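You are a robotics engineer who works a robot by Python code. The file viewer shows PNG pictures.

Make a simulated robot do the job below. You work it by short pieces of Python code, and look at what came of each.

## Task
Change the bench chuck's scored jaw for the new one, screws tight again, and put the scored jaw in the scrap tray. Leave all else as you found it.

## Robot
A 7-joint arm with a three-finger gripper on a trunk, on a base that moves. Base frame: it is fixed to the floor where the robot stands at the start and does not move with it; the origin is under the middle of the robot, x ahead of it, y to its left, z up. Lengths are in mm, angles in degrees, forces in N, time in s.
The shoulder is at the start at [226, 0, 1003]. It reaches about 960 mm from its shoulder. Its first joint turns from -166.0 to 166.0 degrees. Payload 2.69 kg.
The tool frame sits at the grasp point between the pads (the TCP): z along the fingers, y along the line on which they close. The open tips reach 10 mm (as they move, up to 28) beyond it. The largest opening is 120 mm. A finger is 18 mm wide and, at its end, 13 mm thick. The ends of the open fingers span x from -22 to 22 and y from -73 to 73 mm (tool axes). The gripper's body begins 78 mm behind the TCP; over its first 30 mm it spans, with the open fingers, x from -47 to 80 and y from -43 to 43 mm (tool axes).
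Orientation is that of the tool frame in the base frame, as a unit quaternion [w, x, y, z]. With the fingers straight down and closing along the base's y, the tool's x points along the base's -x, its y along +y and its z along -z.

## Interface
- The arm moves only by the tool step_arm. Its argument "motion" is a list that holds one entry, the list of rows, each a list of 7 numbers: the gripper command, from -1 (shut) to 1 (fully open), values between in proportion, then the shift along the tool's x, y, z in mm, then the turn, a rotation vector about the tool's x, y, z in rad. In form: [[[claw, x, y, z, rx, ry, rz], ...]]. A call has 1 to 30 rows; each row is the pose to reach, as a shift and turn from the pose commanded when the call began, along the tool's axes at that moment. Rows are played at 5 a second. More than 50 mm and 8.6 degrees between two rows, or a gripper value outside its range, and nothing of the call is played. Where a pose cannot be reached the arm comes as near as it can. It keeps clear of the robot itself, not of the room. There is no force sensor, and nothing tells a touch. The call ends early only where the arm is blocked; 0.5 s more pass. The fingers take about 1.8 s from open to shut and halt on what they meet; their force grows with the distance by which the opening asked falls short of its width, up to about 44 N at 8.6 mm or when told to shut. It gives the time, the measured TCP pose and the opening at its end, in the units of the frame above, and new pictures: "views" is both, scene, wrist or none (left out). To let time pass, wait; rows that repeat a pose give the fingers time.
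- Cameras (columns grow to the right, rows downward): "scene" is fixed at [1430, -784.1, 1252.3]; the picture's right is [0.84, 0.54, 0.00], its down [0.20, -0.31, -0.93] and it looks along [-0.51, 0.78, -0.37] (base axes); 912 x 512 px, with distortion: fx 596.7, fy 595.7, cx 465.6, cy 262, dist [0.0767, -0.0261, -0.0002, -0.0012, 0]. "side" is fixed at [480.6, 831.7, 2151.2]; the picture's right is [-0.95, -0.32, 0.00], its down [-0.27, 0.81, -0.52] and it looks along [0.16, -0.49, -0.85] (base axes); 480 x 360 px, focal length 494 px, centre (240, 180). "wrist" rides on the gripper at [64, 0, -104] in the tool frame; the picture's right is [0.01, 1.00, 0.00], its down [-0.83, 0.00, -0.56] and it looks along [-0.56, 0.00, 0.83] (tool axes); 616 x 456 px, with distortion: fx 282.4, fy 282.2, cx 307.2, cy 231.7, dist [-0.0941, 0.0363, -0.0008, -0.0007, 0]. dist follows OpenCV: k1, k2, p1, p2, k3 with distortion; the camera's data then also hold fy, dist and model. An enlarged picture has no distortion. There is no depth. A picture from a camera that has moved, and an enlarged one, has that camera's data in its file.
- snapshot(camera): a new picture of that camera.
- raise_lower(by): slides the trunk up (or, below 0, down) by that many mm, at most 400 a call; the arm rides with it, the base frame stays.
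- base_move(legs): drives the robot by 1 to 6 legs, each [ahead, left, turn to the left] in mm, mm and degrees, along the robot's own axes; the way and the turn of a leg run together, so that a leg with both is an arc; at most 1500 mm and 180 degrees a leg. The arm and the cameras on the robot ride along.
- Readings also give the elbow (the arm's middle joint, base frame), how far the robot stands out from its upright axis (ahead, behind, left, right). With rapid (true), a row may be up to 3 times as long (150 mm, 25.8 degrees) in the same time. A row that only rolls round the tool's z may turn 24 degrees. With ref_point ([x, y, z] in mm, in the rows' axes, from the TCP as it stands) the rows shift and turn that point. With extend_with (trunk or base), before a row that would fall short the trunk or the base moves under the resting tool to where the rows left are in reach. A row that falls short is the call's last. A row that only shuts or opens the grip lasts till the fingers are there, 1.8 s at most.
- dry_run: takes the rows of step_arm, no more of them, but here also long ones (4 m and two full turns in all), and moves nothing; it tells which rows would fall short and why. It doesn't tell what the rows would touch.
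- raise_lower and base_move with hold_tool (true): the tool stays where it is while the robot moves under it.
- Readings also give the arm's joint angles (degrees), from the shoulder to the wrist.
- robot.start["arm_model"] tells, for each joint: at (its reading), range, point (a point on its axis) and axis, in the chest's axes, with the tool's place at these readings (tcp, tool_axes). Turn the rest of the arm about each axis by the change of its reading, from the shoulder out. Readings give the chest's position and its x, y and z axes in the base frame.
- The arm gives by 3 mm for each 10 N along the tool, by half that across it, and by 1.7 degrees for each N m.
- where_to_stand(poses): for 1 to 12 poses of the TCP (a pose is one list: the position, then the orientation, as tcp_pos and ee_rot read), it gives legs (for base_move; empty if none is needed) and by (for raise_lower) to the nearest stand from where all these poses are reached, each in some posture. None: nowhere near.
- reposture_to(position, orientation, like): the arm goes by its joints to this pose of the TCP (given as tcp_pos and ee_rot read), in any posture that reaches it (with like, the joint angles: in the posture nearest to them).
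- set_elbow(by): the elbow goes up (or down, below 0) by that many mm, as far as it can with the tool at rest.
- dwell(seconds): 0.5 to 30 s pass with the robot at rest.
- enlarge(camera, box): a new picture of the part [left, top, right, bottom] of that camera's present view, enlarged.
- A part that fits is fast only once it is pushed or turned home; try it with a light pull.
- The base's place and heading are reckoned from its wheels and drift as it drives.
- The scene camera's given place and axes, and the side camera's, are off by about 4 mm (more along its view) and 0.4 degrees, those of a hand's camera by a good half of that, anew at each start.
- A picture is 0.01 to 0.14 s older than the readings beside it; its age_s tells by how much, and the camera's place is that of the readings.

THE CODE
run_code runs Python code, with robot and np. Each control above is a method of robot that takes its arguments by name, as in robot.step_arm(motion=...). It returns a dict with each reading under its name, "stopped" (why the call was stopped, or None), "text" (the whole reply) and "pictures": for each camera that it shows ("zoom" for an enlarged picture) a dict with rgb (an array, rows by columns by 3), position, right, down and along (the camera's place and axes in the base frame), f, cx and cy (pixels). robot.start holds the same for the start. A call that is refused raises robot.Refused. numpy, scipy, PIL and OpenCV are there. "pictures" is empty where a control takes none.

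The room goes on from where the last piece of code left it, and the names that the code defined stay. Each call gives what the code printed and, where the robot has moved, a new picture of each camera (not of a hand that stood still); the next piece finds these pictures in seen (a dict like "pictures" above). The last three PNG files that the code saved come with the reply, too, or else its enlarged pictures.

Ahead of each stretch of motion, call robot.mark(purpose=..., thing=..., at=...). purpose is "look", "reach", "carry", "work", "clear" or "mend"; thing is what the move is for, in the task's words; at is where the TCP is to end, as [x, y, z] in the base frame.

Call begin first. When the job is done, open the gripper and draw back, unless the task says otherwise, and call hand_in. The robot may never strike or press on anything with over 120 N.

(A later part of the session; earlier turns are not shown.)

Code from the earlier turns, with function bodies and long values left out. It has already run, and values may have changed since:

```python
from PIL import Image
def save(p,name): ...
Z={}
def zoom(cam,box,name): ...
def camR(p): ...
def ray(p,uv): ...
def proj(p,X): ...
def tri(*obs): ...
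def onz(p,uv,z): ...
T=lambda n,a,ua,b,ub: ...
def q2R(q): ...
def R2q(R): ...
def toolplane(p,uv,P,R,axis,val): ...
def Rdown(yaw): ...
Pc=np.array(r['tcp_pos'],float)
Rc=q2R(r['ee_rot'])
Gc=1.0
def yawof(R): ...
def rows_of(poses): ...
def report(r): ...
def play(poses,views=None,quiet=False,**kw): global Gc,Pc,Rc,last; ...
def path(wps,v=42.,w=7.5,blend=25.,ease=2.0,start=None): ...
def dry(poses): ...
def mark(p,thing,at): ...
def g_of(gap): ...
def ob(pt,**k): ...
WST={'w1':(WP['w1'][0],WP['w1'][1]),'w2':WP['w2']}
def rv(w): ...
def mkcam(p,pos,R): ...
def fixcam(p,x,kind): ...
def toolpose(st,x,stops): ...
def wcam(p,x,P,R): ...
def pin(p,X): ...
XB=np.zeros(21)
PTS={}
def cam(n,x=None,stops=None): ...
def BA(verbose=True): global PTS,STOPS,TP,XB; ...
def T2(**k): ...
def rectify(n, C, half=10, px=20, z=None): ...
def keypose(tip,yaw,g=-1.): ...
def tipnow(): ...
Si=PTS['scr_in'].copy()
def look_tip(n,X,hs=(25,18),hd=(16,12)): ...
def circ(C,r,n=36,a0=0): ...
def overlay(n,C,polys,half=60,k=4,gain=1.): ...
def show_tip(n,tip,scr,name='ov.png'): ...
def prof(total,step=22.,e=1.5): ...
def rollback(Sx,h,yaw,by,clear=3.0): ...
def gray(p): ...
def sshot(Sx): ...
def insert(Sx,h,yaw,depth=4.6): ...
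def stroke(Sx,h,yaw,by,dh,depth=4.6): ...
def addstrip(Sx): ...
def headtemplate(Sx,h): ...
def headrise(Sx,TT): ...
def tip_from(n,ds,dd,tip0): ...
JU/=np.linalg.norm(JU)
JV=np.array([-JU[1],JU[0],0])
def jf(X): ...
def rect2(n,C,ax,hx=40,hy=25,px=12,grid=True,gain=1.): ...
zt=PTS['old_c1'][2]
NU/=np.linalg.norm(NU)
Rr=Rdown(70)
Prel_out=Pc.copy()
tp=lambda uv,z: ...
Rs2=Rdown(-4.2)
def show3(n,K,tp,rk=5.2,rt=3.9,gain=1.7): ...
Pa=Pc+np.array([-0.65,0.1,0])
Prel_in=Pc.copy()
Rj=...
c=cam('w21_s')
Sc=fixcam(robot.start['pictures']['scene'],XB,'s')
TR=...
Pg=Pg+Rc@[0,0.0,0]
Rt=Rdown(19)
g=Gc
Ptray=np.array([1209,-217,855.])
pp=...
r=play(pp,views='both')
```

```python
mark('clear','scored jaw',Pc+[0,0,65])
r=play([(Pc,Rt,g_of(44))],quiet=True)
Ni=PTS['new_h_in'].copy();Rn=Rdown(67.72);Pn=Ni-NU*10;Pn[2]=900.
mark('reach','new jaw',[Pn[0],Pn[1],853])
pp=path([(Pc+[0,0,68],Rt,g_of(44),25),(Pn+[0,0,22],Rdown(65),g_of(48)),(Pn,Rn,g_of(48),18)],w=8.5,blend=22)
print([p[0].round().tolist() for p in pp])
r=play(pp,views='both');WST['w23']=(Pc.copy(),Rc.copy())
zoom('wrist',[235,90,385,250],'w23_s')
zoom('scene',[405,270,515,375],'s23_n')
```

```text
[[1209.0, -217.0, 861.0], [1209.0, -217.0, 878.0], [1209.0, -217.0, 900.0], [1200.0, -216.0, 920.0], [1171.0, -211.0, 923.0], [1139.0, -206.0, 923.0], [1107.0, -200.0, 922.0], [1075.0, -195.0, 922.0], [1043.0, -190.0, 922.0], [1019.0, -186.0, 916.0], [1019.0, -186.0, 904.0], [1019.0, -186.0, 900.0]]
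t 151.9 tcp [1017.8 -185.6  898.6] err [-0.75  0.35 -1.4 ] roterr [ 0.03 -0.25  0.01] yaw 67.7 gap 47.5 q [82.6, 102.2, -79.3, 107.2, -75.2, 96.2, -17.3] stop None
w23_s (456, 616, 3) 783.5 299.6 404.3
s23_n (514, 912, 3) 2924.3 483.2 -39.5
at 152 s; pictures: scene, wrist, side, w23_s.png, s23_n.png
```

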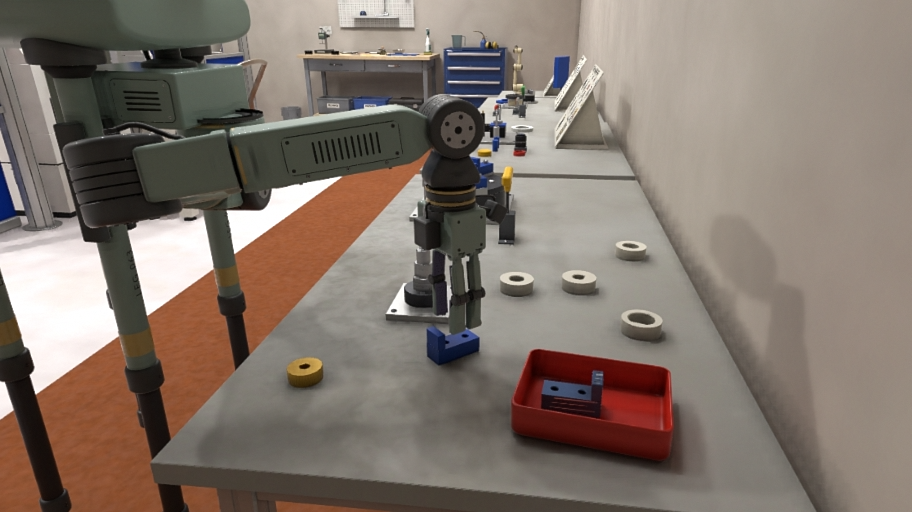

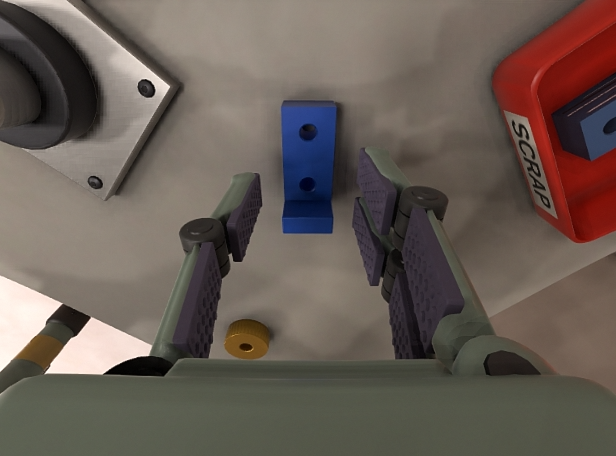

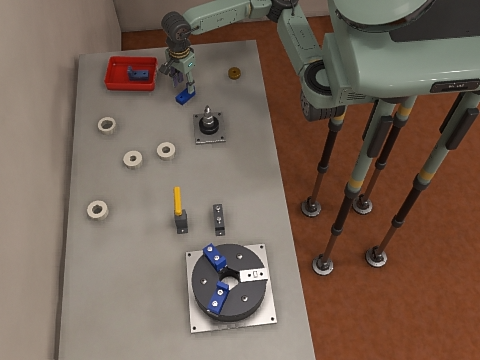

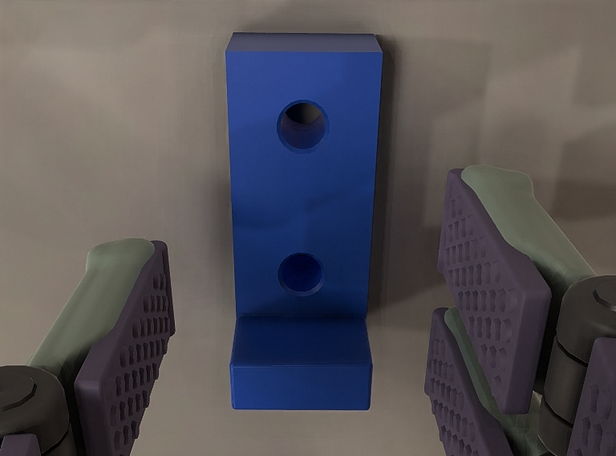

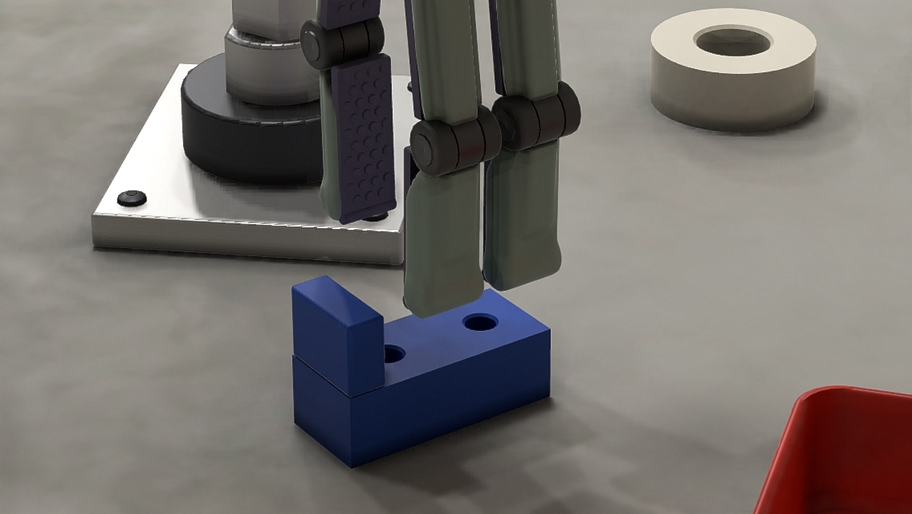

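```python
c=cam('w23_s')
Q=[Rc.T@(onz(c,uv,841.8+0.9)-Pc) for uv in [(303,126.5),(301,274.5),(225.5,51.5),(383,52.5)]];print(Q)
Pg=Pc+Rc@np.array([0,Q[1][1]*.5+Q[0][1]*.5-0.65,0]);Pg[2]=853.
r=play(path([(Pg,Rn,g_of(42))],v=18,ease=1.5)+[(Pg,Rn,g_of(20))],views='both');WST['w24']=(Pc.copy(),Rc.copy())
zoom('wrist',[245,115,375,290],'w24_s')
zoom('side',[228,252,278,292],'d24_m')
c=cam('d24_m')
for uv in [(207,209.5),(315,197),(120.5,170),(360.5,144.5),(376,240),(131.5,267),(245,177),(273,174),(277,217),(249,220)]: print(uv,jf(onz(c,uv,897.6)))
```

```text
[array([20.62,  0.47, 57.3 ]), array([-11.4 ,   0.23,  57.3 ]), array([ 34.4 , -14.33,  57.3 ]), array([34.36, 15.57, 57.3 ])]
t 154.1 tcp [1017.5 -185.   851.9] err [-0.77  0.84 -1.1 ] roterr [-0.03 -0.16  0.01] yaw 67.7 gap 29.8 q [82.8, 99.1, -83.8, 109.4, -79.4, 92.7, -16.6] stop None
w24_s (456, 616, 3) 722.3 300.4 304.7
d24_m (360, 480, 3) 4450.9 123.0 -648.0
(207, 209.5) [  0.01  -0.04 897.6 ]
(315, 197) [-32.13  -0.13 897.6 ]
(120.5, 170) [ 23.87 -15.16 897.6 ]
(360.5, 144.5) [-47.84 -14.7  897.6 ]
(376, 240) [-48.07  15.05 897.6 ]
(131.5, 267) [ 24.19  14.81 897.6 ]
(245, 177) [-12.44  -8.68 897.6 ]
(273, 174) [-20.79  -8.64 897.6 ]
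(277, 217) [-20.16   4.66 897.6 ]
(249, 220) [-11.85   4.61 897.6 ]
at 154 s; pictures: scene, wrist, side, w24_s.png, d24_m.png
```

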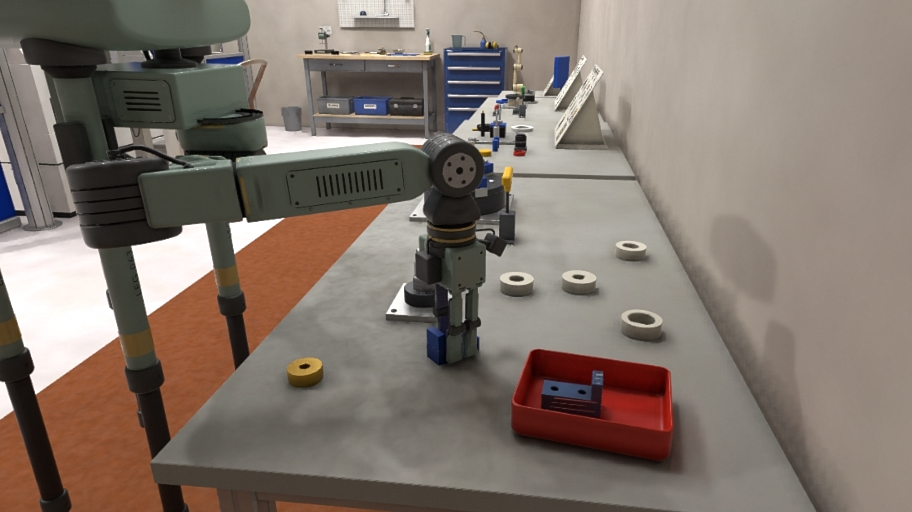

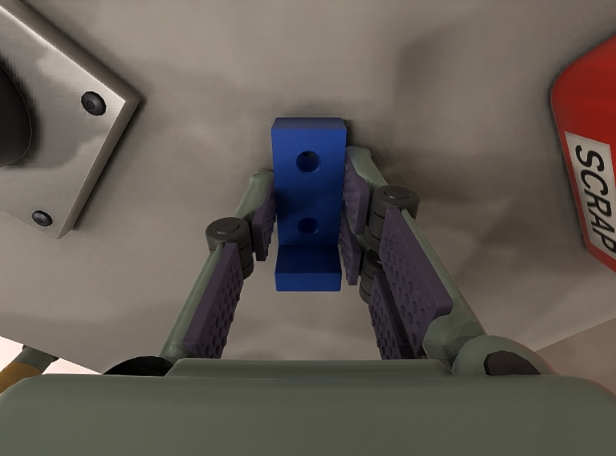

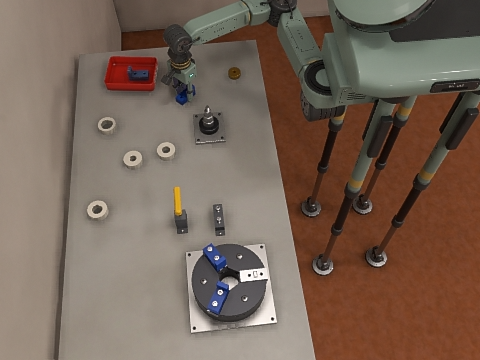

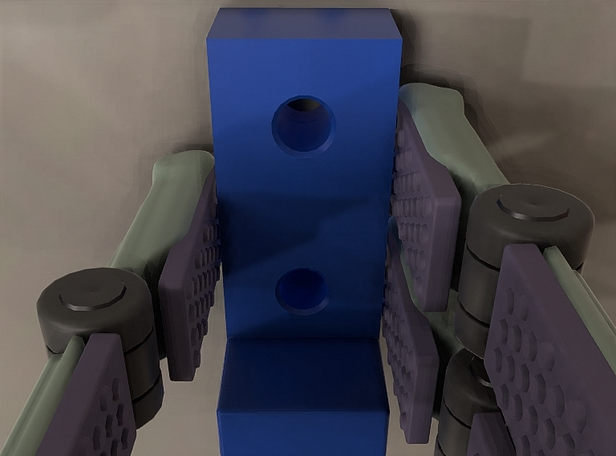

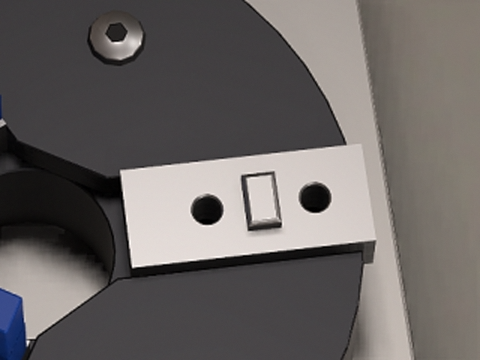

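```python
c=cam('w24_s')
Q=[toolplane(c,uv,Pc,Rc,2,853-0.9-841.8) for uv in [(303.5,127),(302,292),(206.5,39),(402.5,40),(226,338),(380,338.5)]];print(Q)
JT=np.array([(Q[0][0]-32+Q[1][0])/2,(Q[1][1]+Q[4][1]*.5+Q[5][1]*.5)/2,853-0.9-819.8]);print(JT)   # foot of the inner hole in the tool frame
Rp=Rdown(204.85);g=Gc;Pg_new=Pc.copy()
Seat=np.array([Si[0],Si[1],897.6])
Pp=Seat-Rp@JT+[0,0,0.9]
pp=path([(Pc+[0,0,50],Rn,g,25),(np.array([985,-130,1003.]),Rdown(85),g),(np.array([660,300,1003.]),Rdown(190),g),(Pp+[0,0,62],Rp,g),(Pp+[0,0,9],Rp,g,18)],v=45,w=8.5,blend=30)
print(len(pp),[p[0].round().tolist() for p in pp]);dry(pp)
mark('carry','new jaw',Pp)
r=play(pp,views='both');WST['w25']=(Pc.copy(),Rc.copy())
zoom('wrist',[245,90,375,265],'w25_s')
look_tip(25,Seat-JU*12+[0,0,15],hs=(30,22),hd=(22,17))
```

```text
[array([20.19,  0.55, 10.3 ]), array([-11.78,   0.47,  10.3 ]), array([ 33.96, -14.31,  10.3 ]), array([33.96, 15.53, 10.3 ]), array([-22.61, -14.37,  10.3 ]), array([-22.5 ,  15.79,  10.3 ])]
[-11.8    0.59  32.3 ]
24 [[1018.0, -186.0, 859.0], [1018.0, -186.0, 878.0], [1016.0, -183.0, 903.0], [1005.0, -164.0, 942.0], [993.0, -143.0, 979.0], [974.0, -115.0, 1002.0], [948.0, -81.0, 1003.0], [922.0, -46.0, 1003.0], [896.0, -12.0, 1003.0], [869.0, 23.0, 1003.0], [843.0, 58.0, 1003.0], [817.0, 92.0, 1003.0], [791.0, 127.0, 1003.0], [765.0, 161.0, 1003.0], [739.0, 196.0, 1003.0], [712.0, 231.0, 1003.0], [686.0, 265.0, 1003.0], [660.0, 300.0, 1002.0], [634.0, 336.0, 999.0], [607.0, 371.0, 994.0], [597.0, 385.0, 976.0], [597.0, 385.0, 958.0], [597.0, 385.0, 944.0], [597.0, 385.0, 940.0]]
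every row is in reach
t 159.2 tcp [596.  385.7 937.1] err [-0.93  0.31 -2.7 ] roterr [-0.22 -0.05 -0.03] yaw 204.8 gap 29.8 q [-15.8, 108.6, -84.1, 86.7, -71.6, 96.7, -76.3] stop None
w25_s (456, 616, 3) 718.1 300.4 370.1
s25_t (514, 912, 3) 6978.3 777.8 1308.7
d25_t (360, 480, 3) 5236.4 91.8 -804.7
at 159 s; pictures: scene, wrist, side, w25_s.png, s25_t.png, d25_t.png
```

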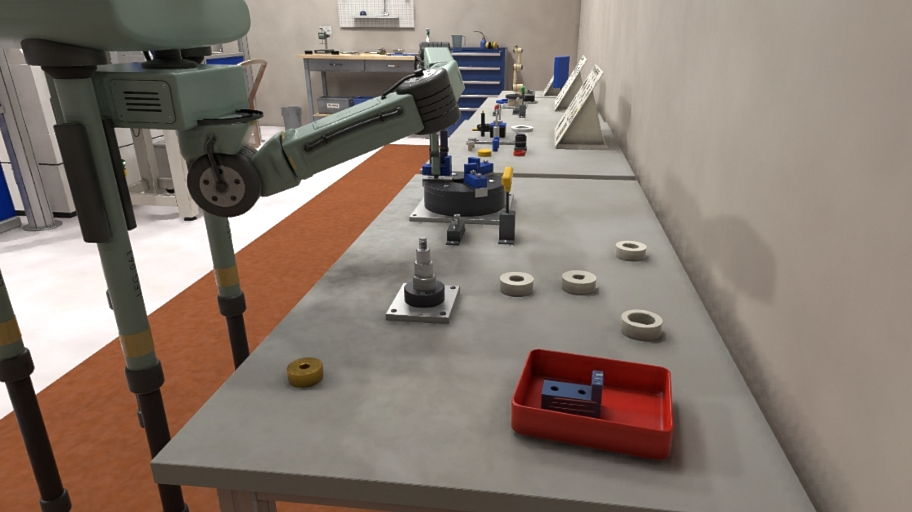

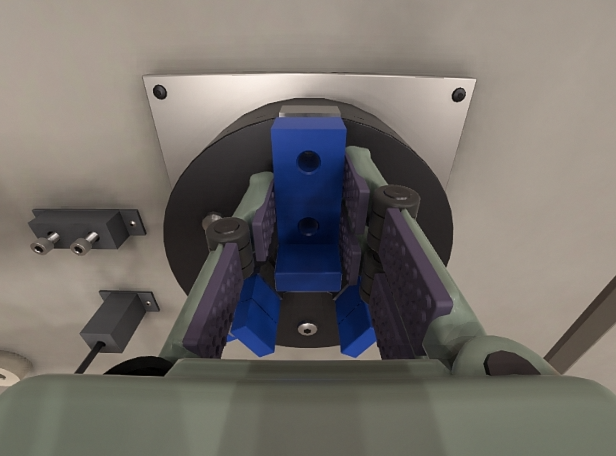

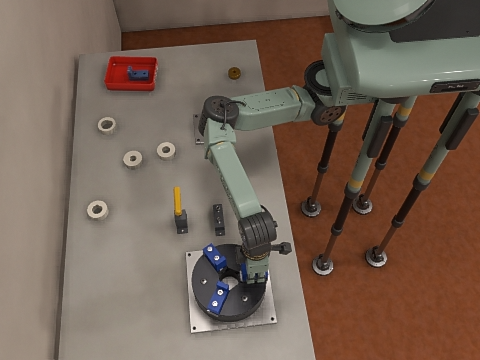

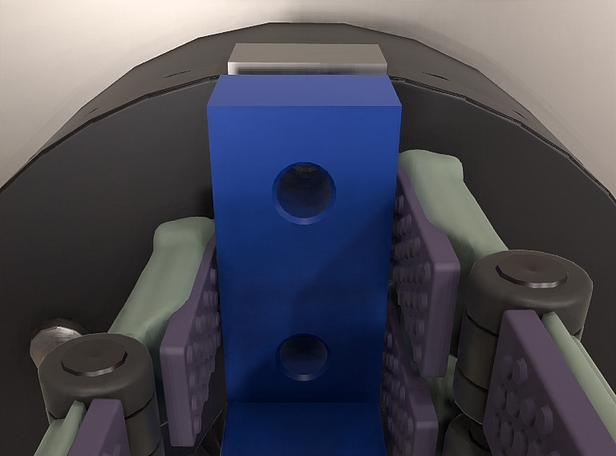

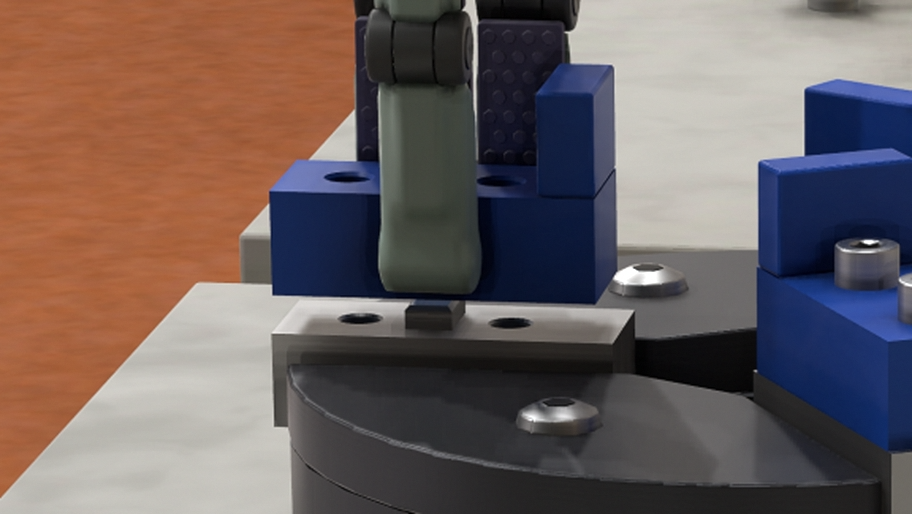

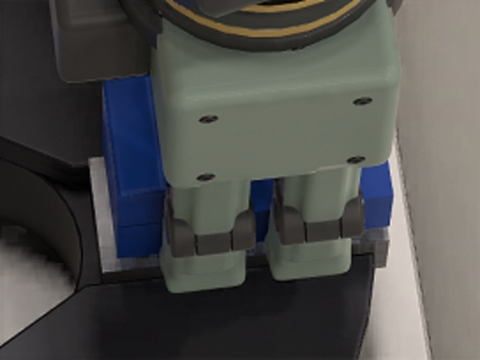

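```python
def onv(c,uv,v):
    o,d=ray(c,uv);t=(v-(o-Si)@JV)/(d@JV);return jf(o+t*d)
c=cam('w25_s')
M=[toolplane(c,uv,Pc,Rc,2,Pc[2]-1.5-897.6) for uv in [(228,62.3),(387,63.3)]]
J=[toolplane(c,uv,Pc,Rc,2,32.3) for uv in [(220,75),(390,76)]]+[toolplane(c,uv,Pc,Rc,2,10.3) for uv in [(207,106),(402,106.7),(304,193.5),(302,358)]]
print('master',M,'jaw',J)
dv=(M[0][1]+M[1][1])/2-(J[0][1]+J[1][1])/2;print('tool y to go',dv,'tool x to go',(M[0][0]+M[1][0])/2-2-(J[0][0]+J[1][0])/2)
s=cam('s25_t')
print('master',onv(s,(273,334),-15),onv(s,(613,342),-15),onv(s,(360.5,318),0),onv(s,(511,323),0))
print('jaw',[onv(s,uv,-15-dv) for uv in [(272.5,295),(595.5,303),(270,191)]],[onv(s,uv,-dv) for uv in [(348,176.5),(500,181)]])
```

```text
master [array([ 34.5 , -13.78,  40.7 ]), array([34.47, 16.09, 40.7 ])] jaw [array([ 33.95, -14.49,  32.3 ]), array([33.94, 15.87, 32.3 ]), array([ 33.95, -14.32,  10.3 ]), array([34.  , 15.54, 10.3 ]), array([20.18,  0.63, 10.3 ]), array([-11.9 ,   0.47,  10.3 ])]
tool y to go 0.46686253810705924 tool x to go -1.4586244407153117
master [-47.65 -15.   897.54] [ 24.14 -15.   898.01] [-31.95  -0.   897.77] [  0.14   0.   897.65]
jaw [array([-47.41, -15.47, 905.95]), array([ 20.64, -15.47, 906.26]), array([-47.27, -15.47, 927.86])] [array([-33.75,  -0.47, 927.93]), array([ -1.58,  -0.47, 927.85])]
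at 159 s; pictures: none, as the robot has not moved
```

```python
Pa=Pc+JU*1.55+JV*0.45
r=play([(Pa-[0,0,1],Rp,g)]+path([(Pa-[0,0,10],Rp,g)],v=3,ease=1.2,start=(Pa-[0,0,1],Rp,g)),views='both');WST['w26']=(Pc.copy(),Rc.copy())
zoom('wrist',[245,90,375,265],'w26_s')
look_tip(26,Seat-JU*12+[0,0,15],hs=(30,22),hd=(22,17))
```

```text
t 160.6 tcp [597.4 386.9 930.6] err [-0.74  0.45  0.8 ] roterr [-0.11 -0.02 -0.03] yaw 204.8 gap 29.8 q [-15.6, 108.0, -84.6, 87.1, -72.2, 96.1, -76.4] stop None
w26_s (456, 616, 3) 718.1 300.4 370.1
s26_t (514, 912, 3) 6978.3 777.8 1308.7
d26_t (360, 480, 3) 5236.4 91.8 -804.7
at 161 s; pictures: scene, wrist, side, w26_s.png, s26_t.png, d26_t.png
```

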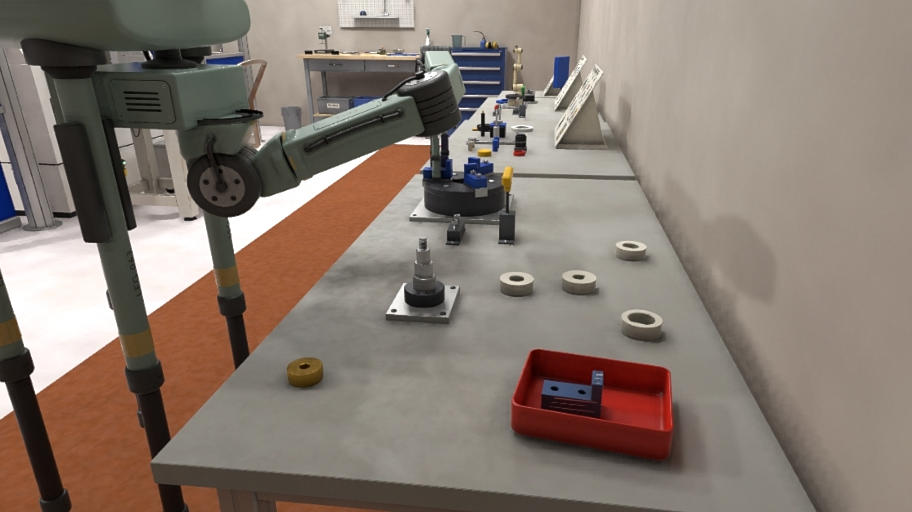

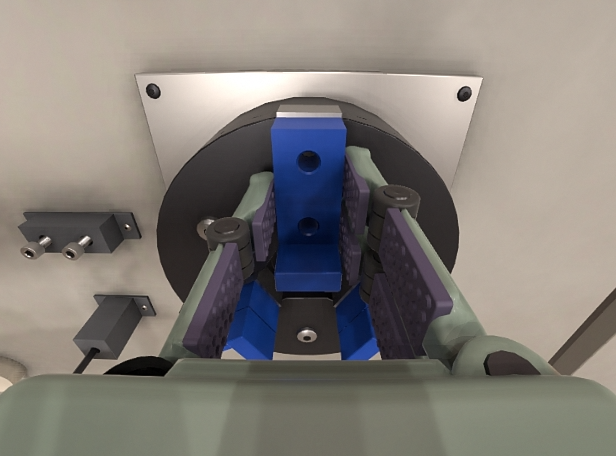

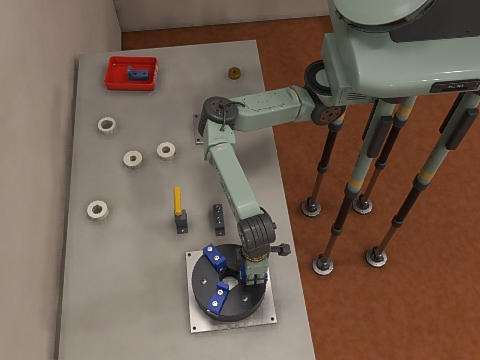

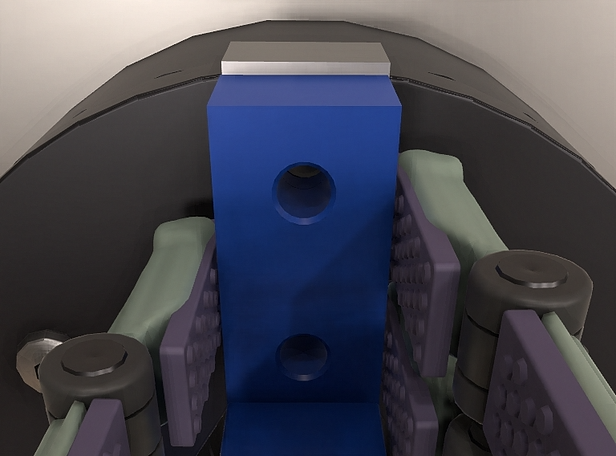

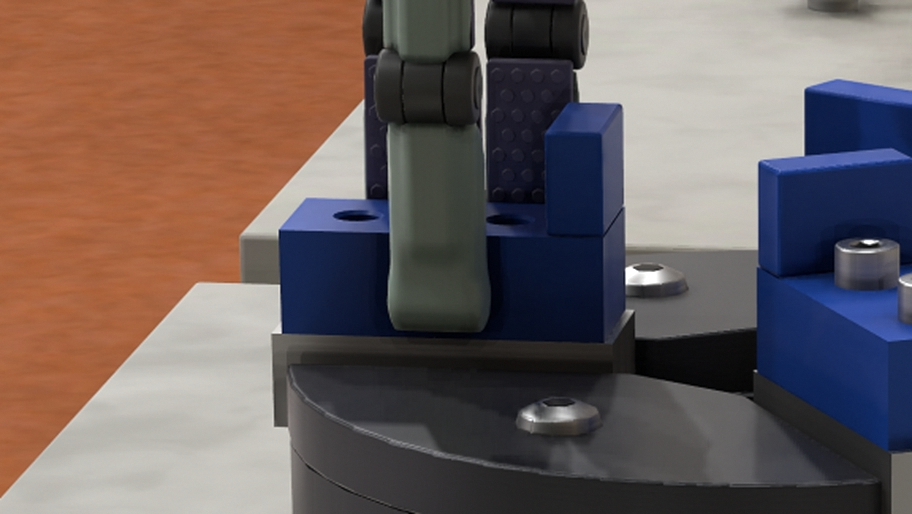

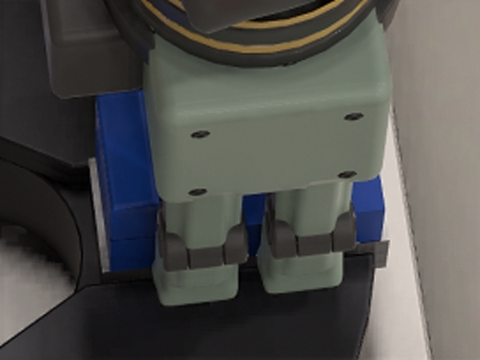

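```python
s=cam('s26_t');print([onv(s,uv,-15) for uv in [(282,334),(604,342),(279.5,230)]],onv(s,(356,215),0))
mark('clear','new jaw',Pc+[0,0,55])
r=play([(Pc+[0,0,1],Rp,g_of(44))],quiet=True)
Pr=Prel_in.copy();Pr[2]=882.5+24
mark('reach','inner jaw screw',Prel_in)
pp=path([(Pc+[0,0,56],Rp,g_of(44),22),(np.array([700,270,980.]),Rdown(115),g_of(32)),(Pr+[0,0,25],Rdown(72),g_of(22)),(Pr,Rr,g_of(22),16)],w=8.5,blend=16)
print(len(pp),[p[0].round().tolist() for p in pp])
r=play(pp,views='both');WST['w27']=(Pc.copy(),Rc.copy())
zoom('side',[228,252,278,292],'d27_m')
zoom('wrist',[262,110,352,210],'w27_s')
```

```text
[array([-45.74, -15.  , 897.6 ]), array([ 22.25, -15.  , 897.96]), array([-45.61, -15.  , 919.61])] [-32.35   0.   919.72]
22 [[598.0, 386.0, 936.0], [598.0, 386.0, 952.0], [598.0, 386.0, 974.0], [604.0, 380.0, 985.0], [613.0, 370.0, 986.0], [622.0, 359.0, 985.0], [631.0, 348.0, 985.0], [641.0, 338.0, 984.0], [650.0, 327.0, 983.0], [660.0, 316.0, 983.0], [669.0, 305.0, 982.0], [678.0, 295.0, 981.0], [688.0, 284.0, 981.0], [697.0, 273.0, 979.0], [708.0, 261.0, 973.0], [719.0, 248.0, 964.0], [731.0, 235.0, 955.0], [742.0, 222.0, 945.0], [753.0, 210.0, 936.0], [758.0, 203.0, 922.0], [759.0, 203.0, 910.0], [759.0, 203.0, 906.0]]
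t 166.1 tcp [756.5 203.6 905.9] err [-2.04  0.33 -0.6 ] roterr [ 0.09  0.07 -0.2 ] yaw 69.8 gap 22.6 q [25.9, 110.4, -80.3, 116.7, -67.5, 88.9, 46.5] stop None
d27_m (360, 480, 3) 4450.9 123.0 -648.0
w27_s (456, 616, 3) 1257.8 308.7 552.3
at 166 s; pictures: scene, wrist, side, d27_m.png, w27_s.png
```

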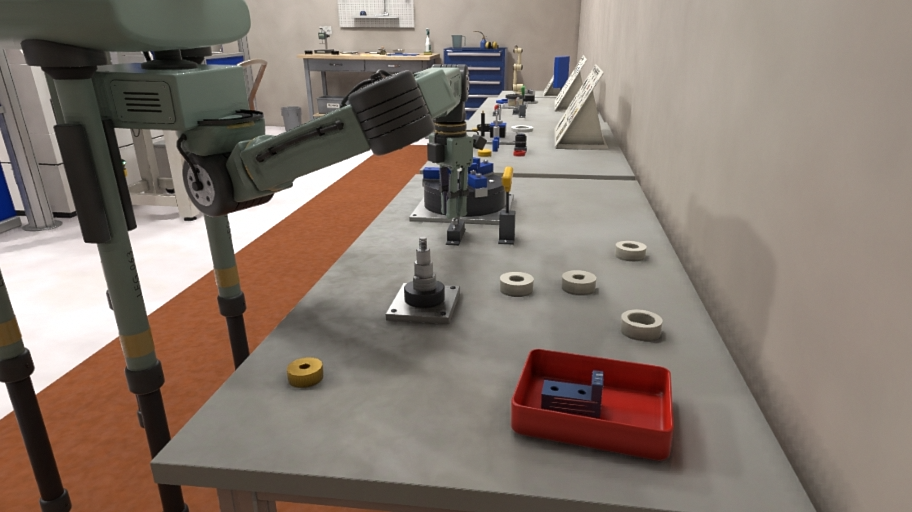

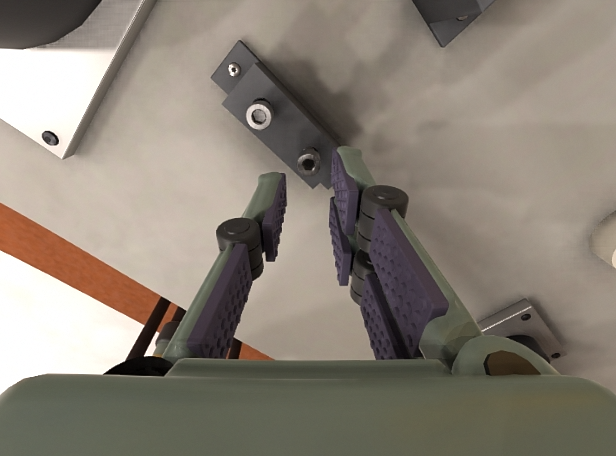

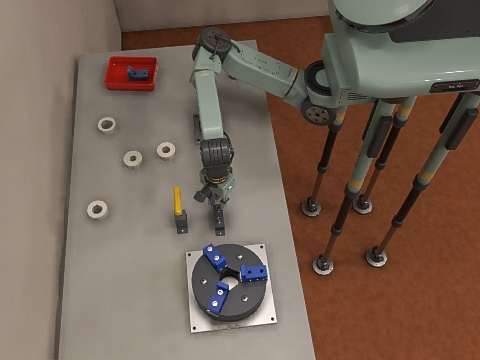

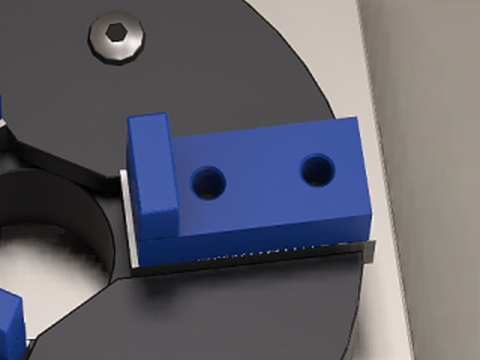

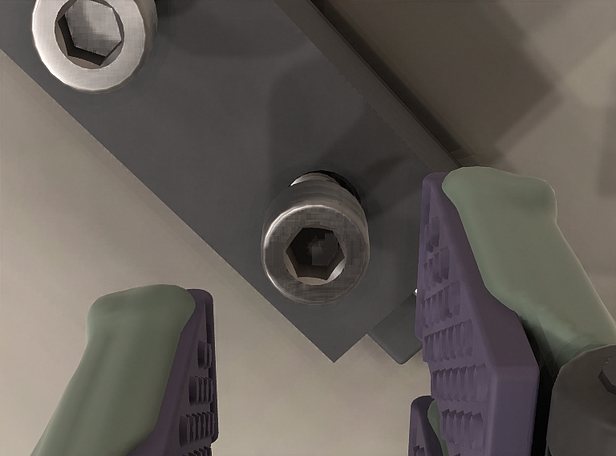

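```python
c=cam('d27_m');print('holes',jf(onz(c,(208.5,183),zt)),jf(onz(c,(317.5,170),zt)))
Hd=toolplane(cam('w27_s'),(315.5,254),Pc,Rc,2,Pc[2]-0.8-864.1);print(Hd)
Pg=Pc+Rc@np.array([Hd[0]-7.3,Hd[1]-0.62,0]);Pg[2]=882.7
r=play(path([(Pg,Rr,g_of(19))],v=12,ease=1.5)+[(Pg,Rr,g_of(9.5))],views='wrist');WST['w28']=(Pc.copy(),Rc.copy())
zoom('wrist',[262,125,352,225],'w28_s')
```

```text
holes [ -0.02  -0.02 919.72] [-32.    -0.24 919.72]
[ 7.41  0.74 41.6 ]
t 167.8 tcp [758.  203.9 881.8] err [-0.69  0.56 -0.9 ] roterr [ 0.09  0.07 -0.2 ] yaw 69.8 gap 13.0 q [25.5, 108.1, -82.8, 118.1, -70.7, 87.5, 47.5] stop None
w28_s (456, 616, 3) 1265.4 308.7 485.5
at 168 s; pictures: scene, wrist, side, w28_s.png
```

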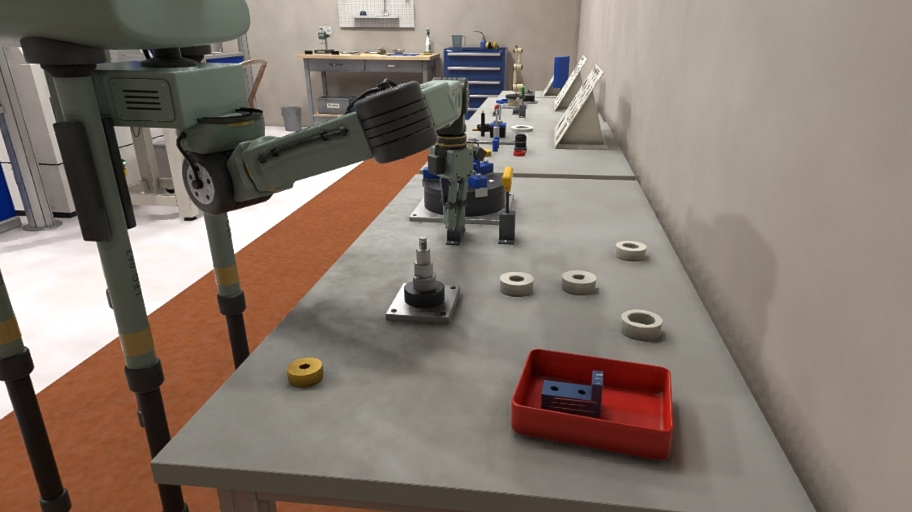

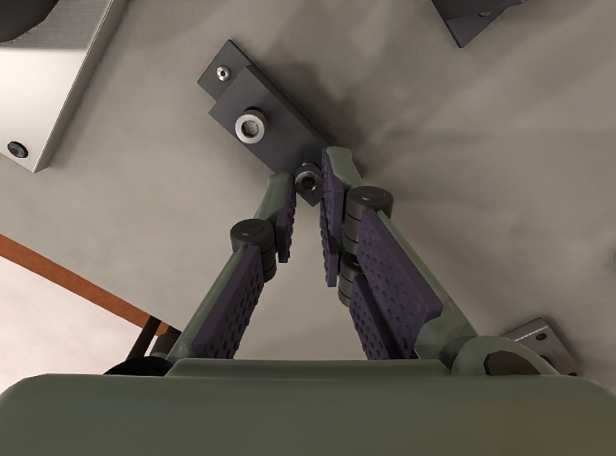

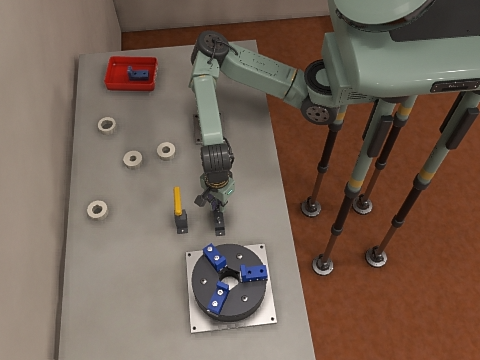

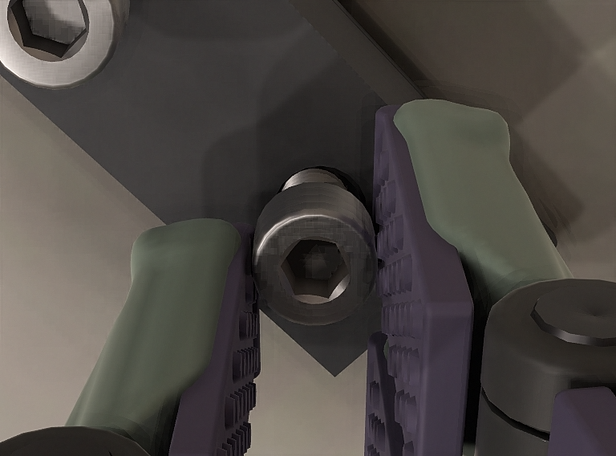

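```python
g=Gc;SI_T=np.array([7.2,0.6,57.8])
Hi=np.array([Si[0],Si[1],zt])
Pt=Hi+[0,0,4.6]-Rs2@SI_T
mark('carry','inner jaw screw',[Pt[0],Pt[1],950.8])
pp=path([(Pg+[0,0,28],Rr,g,11),(Pg+[0,0,70],Rr,g,25),(np.array([705,265,1003.]),Rdown(50),g),(Pt+[0,0,34],Rs2,g),(Pt,Rs2,g,14)],w=8.5,blend=12)
print(len(pp),[(p[0]+p[1]@SI_T).round().tolist() for p in pp])
r=play(pp,views='both');WST['w29']=(Pc.copy(),Rc.copy())
look_tip(29,Hi+[0,0,12],hs=(28,22))
zoom('wrist',[262,110,352,210],'w29_s')
show3(29,Hi,Hi+[0,0,4]);Image.fromarray(Z['s29_t']['rgb']).save('s29_t.png');Image.fromarray(Z['w29_s']['rgb']).save('w29_s.png')
```

```text
18 [[762.0, 210.0, 828.0], [762.0, 210.0, 835.0], [762.0, 210.0, 846.0], [762.0, 210.0, 860.0], [762.0, 210.0, 884.0], [750.0, 224.0, 907.0], [729.0, 248.0, 927.0], [708.0, 272.0, 945.0], [694.0, 290.0, 947.0], [679.0, 308.0, 949.0], [663.0, 326.0, 951.0], [648.0, 344.0, 953.0], [633.0, 362.0, 955.0], [617.0, 380.0, 957.0], [608.0, 390.0, 951.0], [607.0, 391.0, 938.0], [607.0, 391.0, 928.0], [607.0, 391.0, 924.0]]
t 171.7 tcp [600.7 393.3 979.4] err [ 0.45  1.29 -2.72] roterr [ 0.11 -0.12  0.07] yaw 355.9 gap 13.0 q [-16.7, 115.9, -87.2, 81.5, -64.8, 96.1, 128.5] stop None
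s29_t (514, 912, 3) 6991.3 731.8 1404.3
d29_t (360, 480, 3) 7418.2 90.0 -1185.0
w29_s (456, 616, 3) 1257.8 308.7 552.3
at 172 s; pictures: scene, wrist, side, ov.png, s29_t.png, w29_s.png
```

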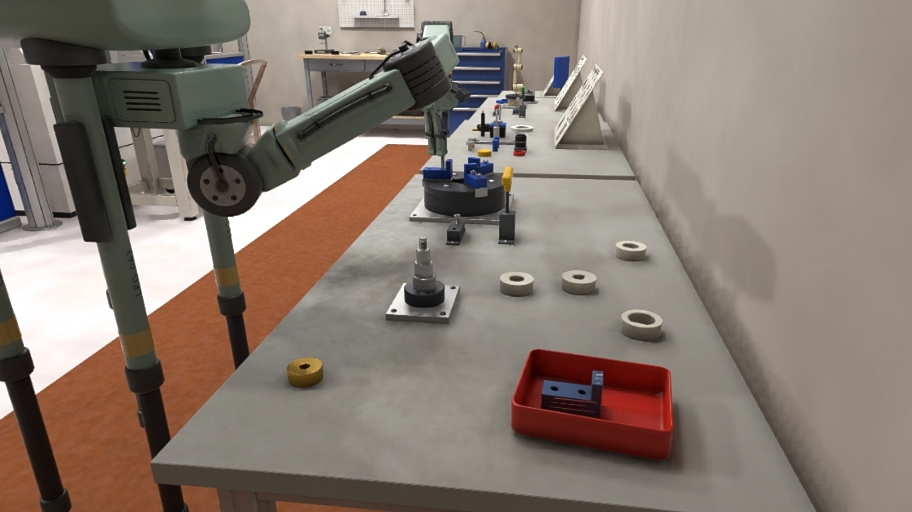

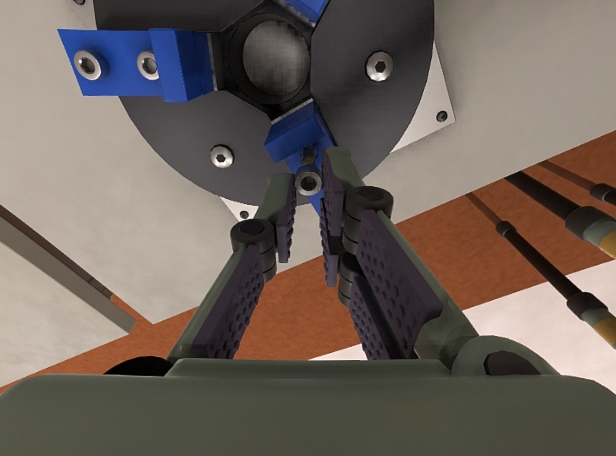

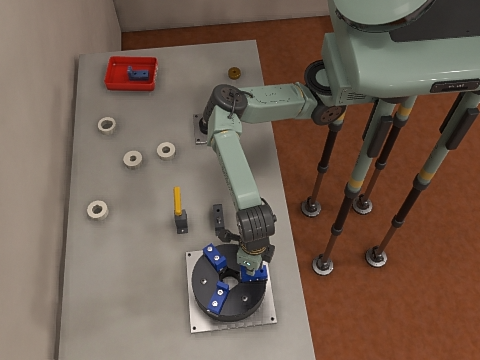

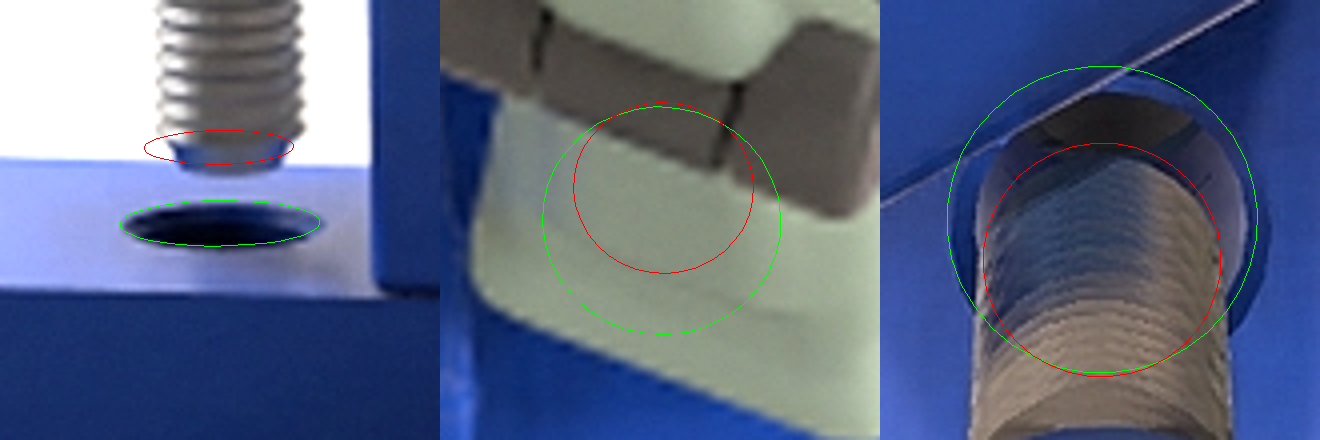

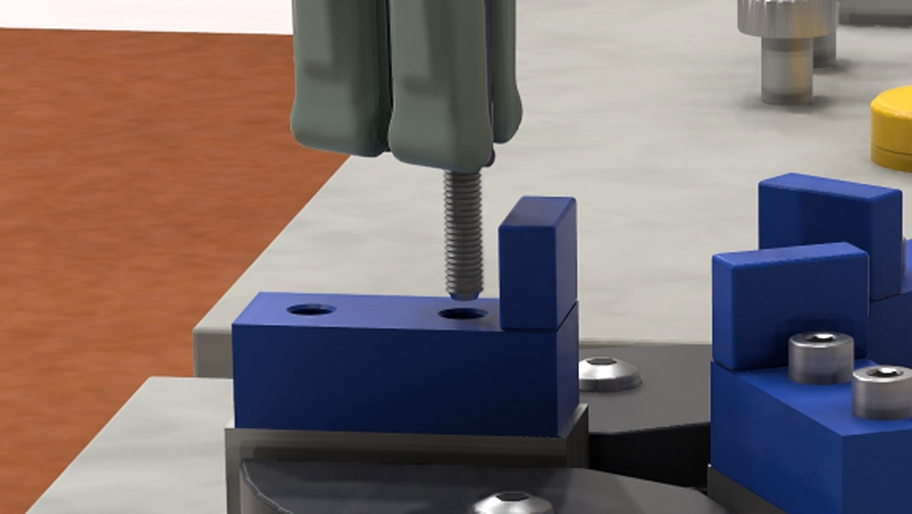

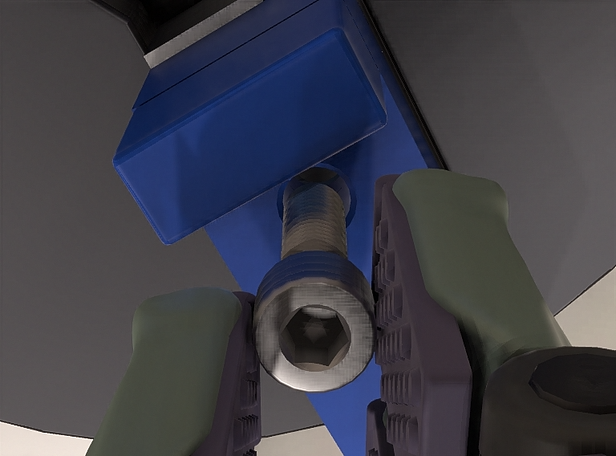

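```python
Pa=Pc+np.array([-0.4,-0.4,0])
r=play([(Pa-[0,0,1.2],Rs2,g)]+path([(Pa-[0,0,30.6],Rs2,g)],v=6,ease=1.5,start=(Pa-[0,0,1.2],Rs2,g)),views='wrist');WST['w30']=(Pc.copy(),Rc.copy())
look_tip(30,Si+[0,0,10],hs=(28,22))
zoom('wrist',[262,125,352,225],'w30_s')
```

```text
t 173.6 tcp [599.6 392.1 950.7] err [-0.25  0.49 -0.82] roterr [ 0.11 -0.    0.07] yaw 355.9 gap 13.0 q [-16.1, 113.3, -88.0, 84.4, -67.1, 94.0, 129.9] stop None
s30_t (514, 912, 3) 6991.3 731.8 1427.1
d30_t (360, 480, 3) 7418.2 90.0 -1170.0
w30_s (456, 616, 3) 1265.4 308.7 485.5
at 174 s; pictures: scene, wrist, side, s30_t.png, d30_t.png, w30_s.png
```

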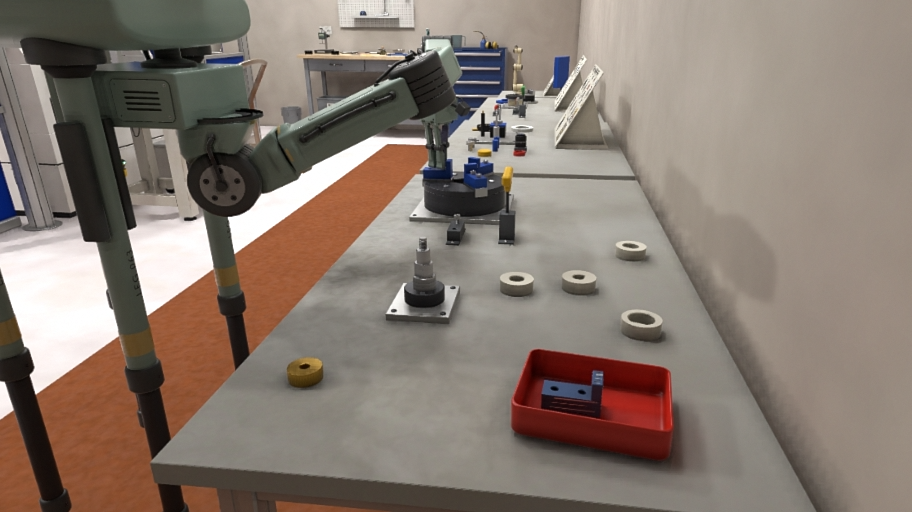

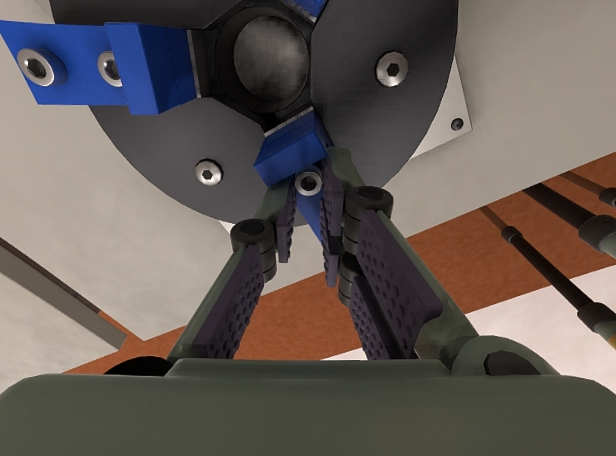

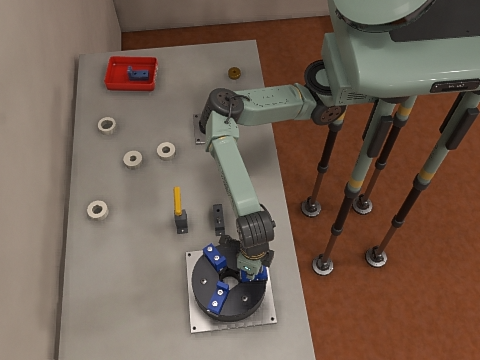

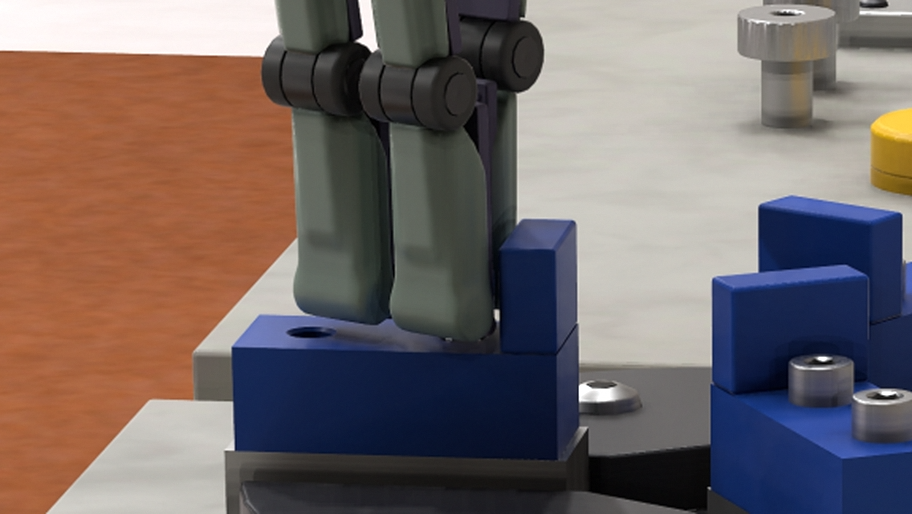

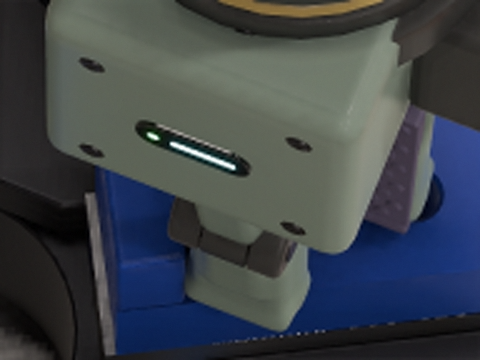

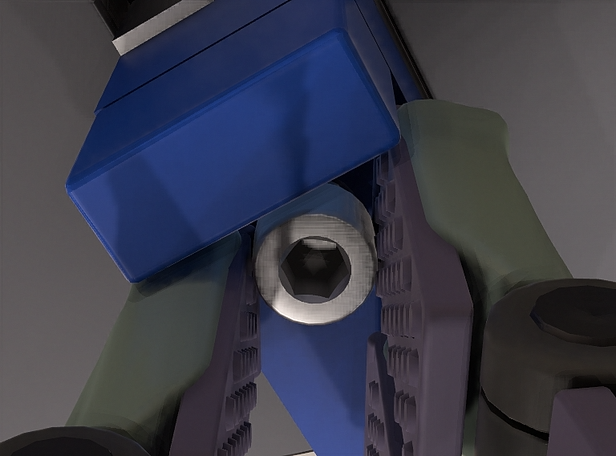

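```python
mark('clear','inner jaw screw',Pc+[0,0,35])
r=play([(Pc-[0,0,0.5],Rs2,g_of(19))],quiet=True)
Pr=Prel_out.copy();Pr[2]=882.5+22
mark('reach','outer jaw screw',[Pr[0],Pr[1],882.5])
pp=path([(Pc+[0,0,24],Rs2,g_of(19),10),(Pc+[0,0,38],Rs2,g_of(19),20),(np.array([695,285,985.]),Rdown(48),g_of(22)),(Pr+[0,0,30],Rdown(69),g_of(22)),(Pr,Rr,g_of(22),16)],w=8.5,blend=8)
print(len(pp),[p[0].round().tolist() for p in pp])
r=play(pp,views='both');WST['w31']=(Pc.copy(),Rc.copy())
zoom('side',[228,252,278,292],'d31_m')
zoom('wrist',[262,125,352,225],'w31_s')
```

```text
16 [[600.0, 392.0, 953.0], [600.0, 392.0, 961.0], [600.0, 392.0, 970.0], [600.0, 391.0, 985.0], [613.0, 377.0, 988.0], [627.0, 361.0, 988.0], [642.0, 344.0, 987.0], [657.0, 327.0, 987.0], [672.0, 310.0, 986.0], [687.0, 294.0, 985.0], [704.0, 278.0, 976.0], [724.0, 262.0, 956.0], [743.0, 247.0, 936.0], [745.0, 246.0, 920.0], [745.0, 246.0, 908.0], [745.0, 246.0, 904.0]]
t 177.9 tcp [745.6 247.6 904.8] err [0.27 1.96 0.3 ] roterr [0.06 0.32 0.21] yaw 70.2 gap 21.9 q [16.7, 102.0, -77.8, 110.7, -74.2, 96.6, 50.0] stop None
d31_m (360, 480, 3) 4450.9 123.0 -648.0
w31_s (456, 616, 3) 1265.4 308.7 485.5
at 178 s; pictures: scene, wrist, side, d31_m.png, w31_s.png
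```

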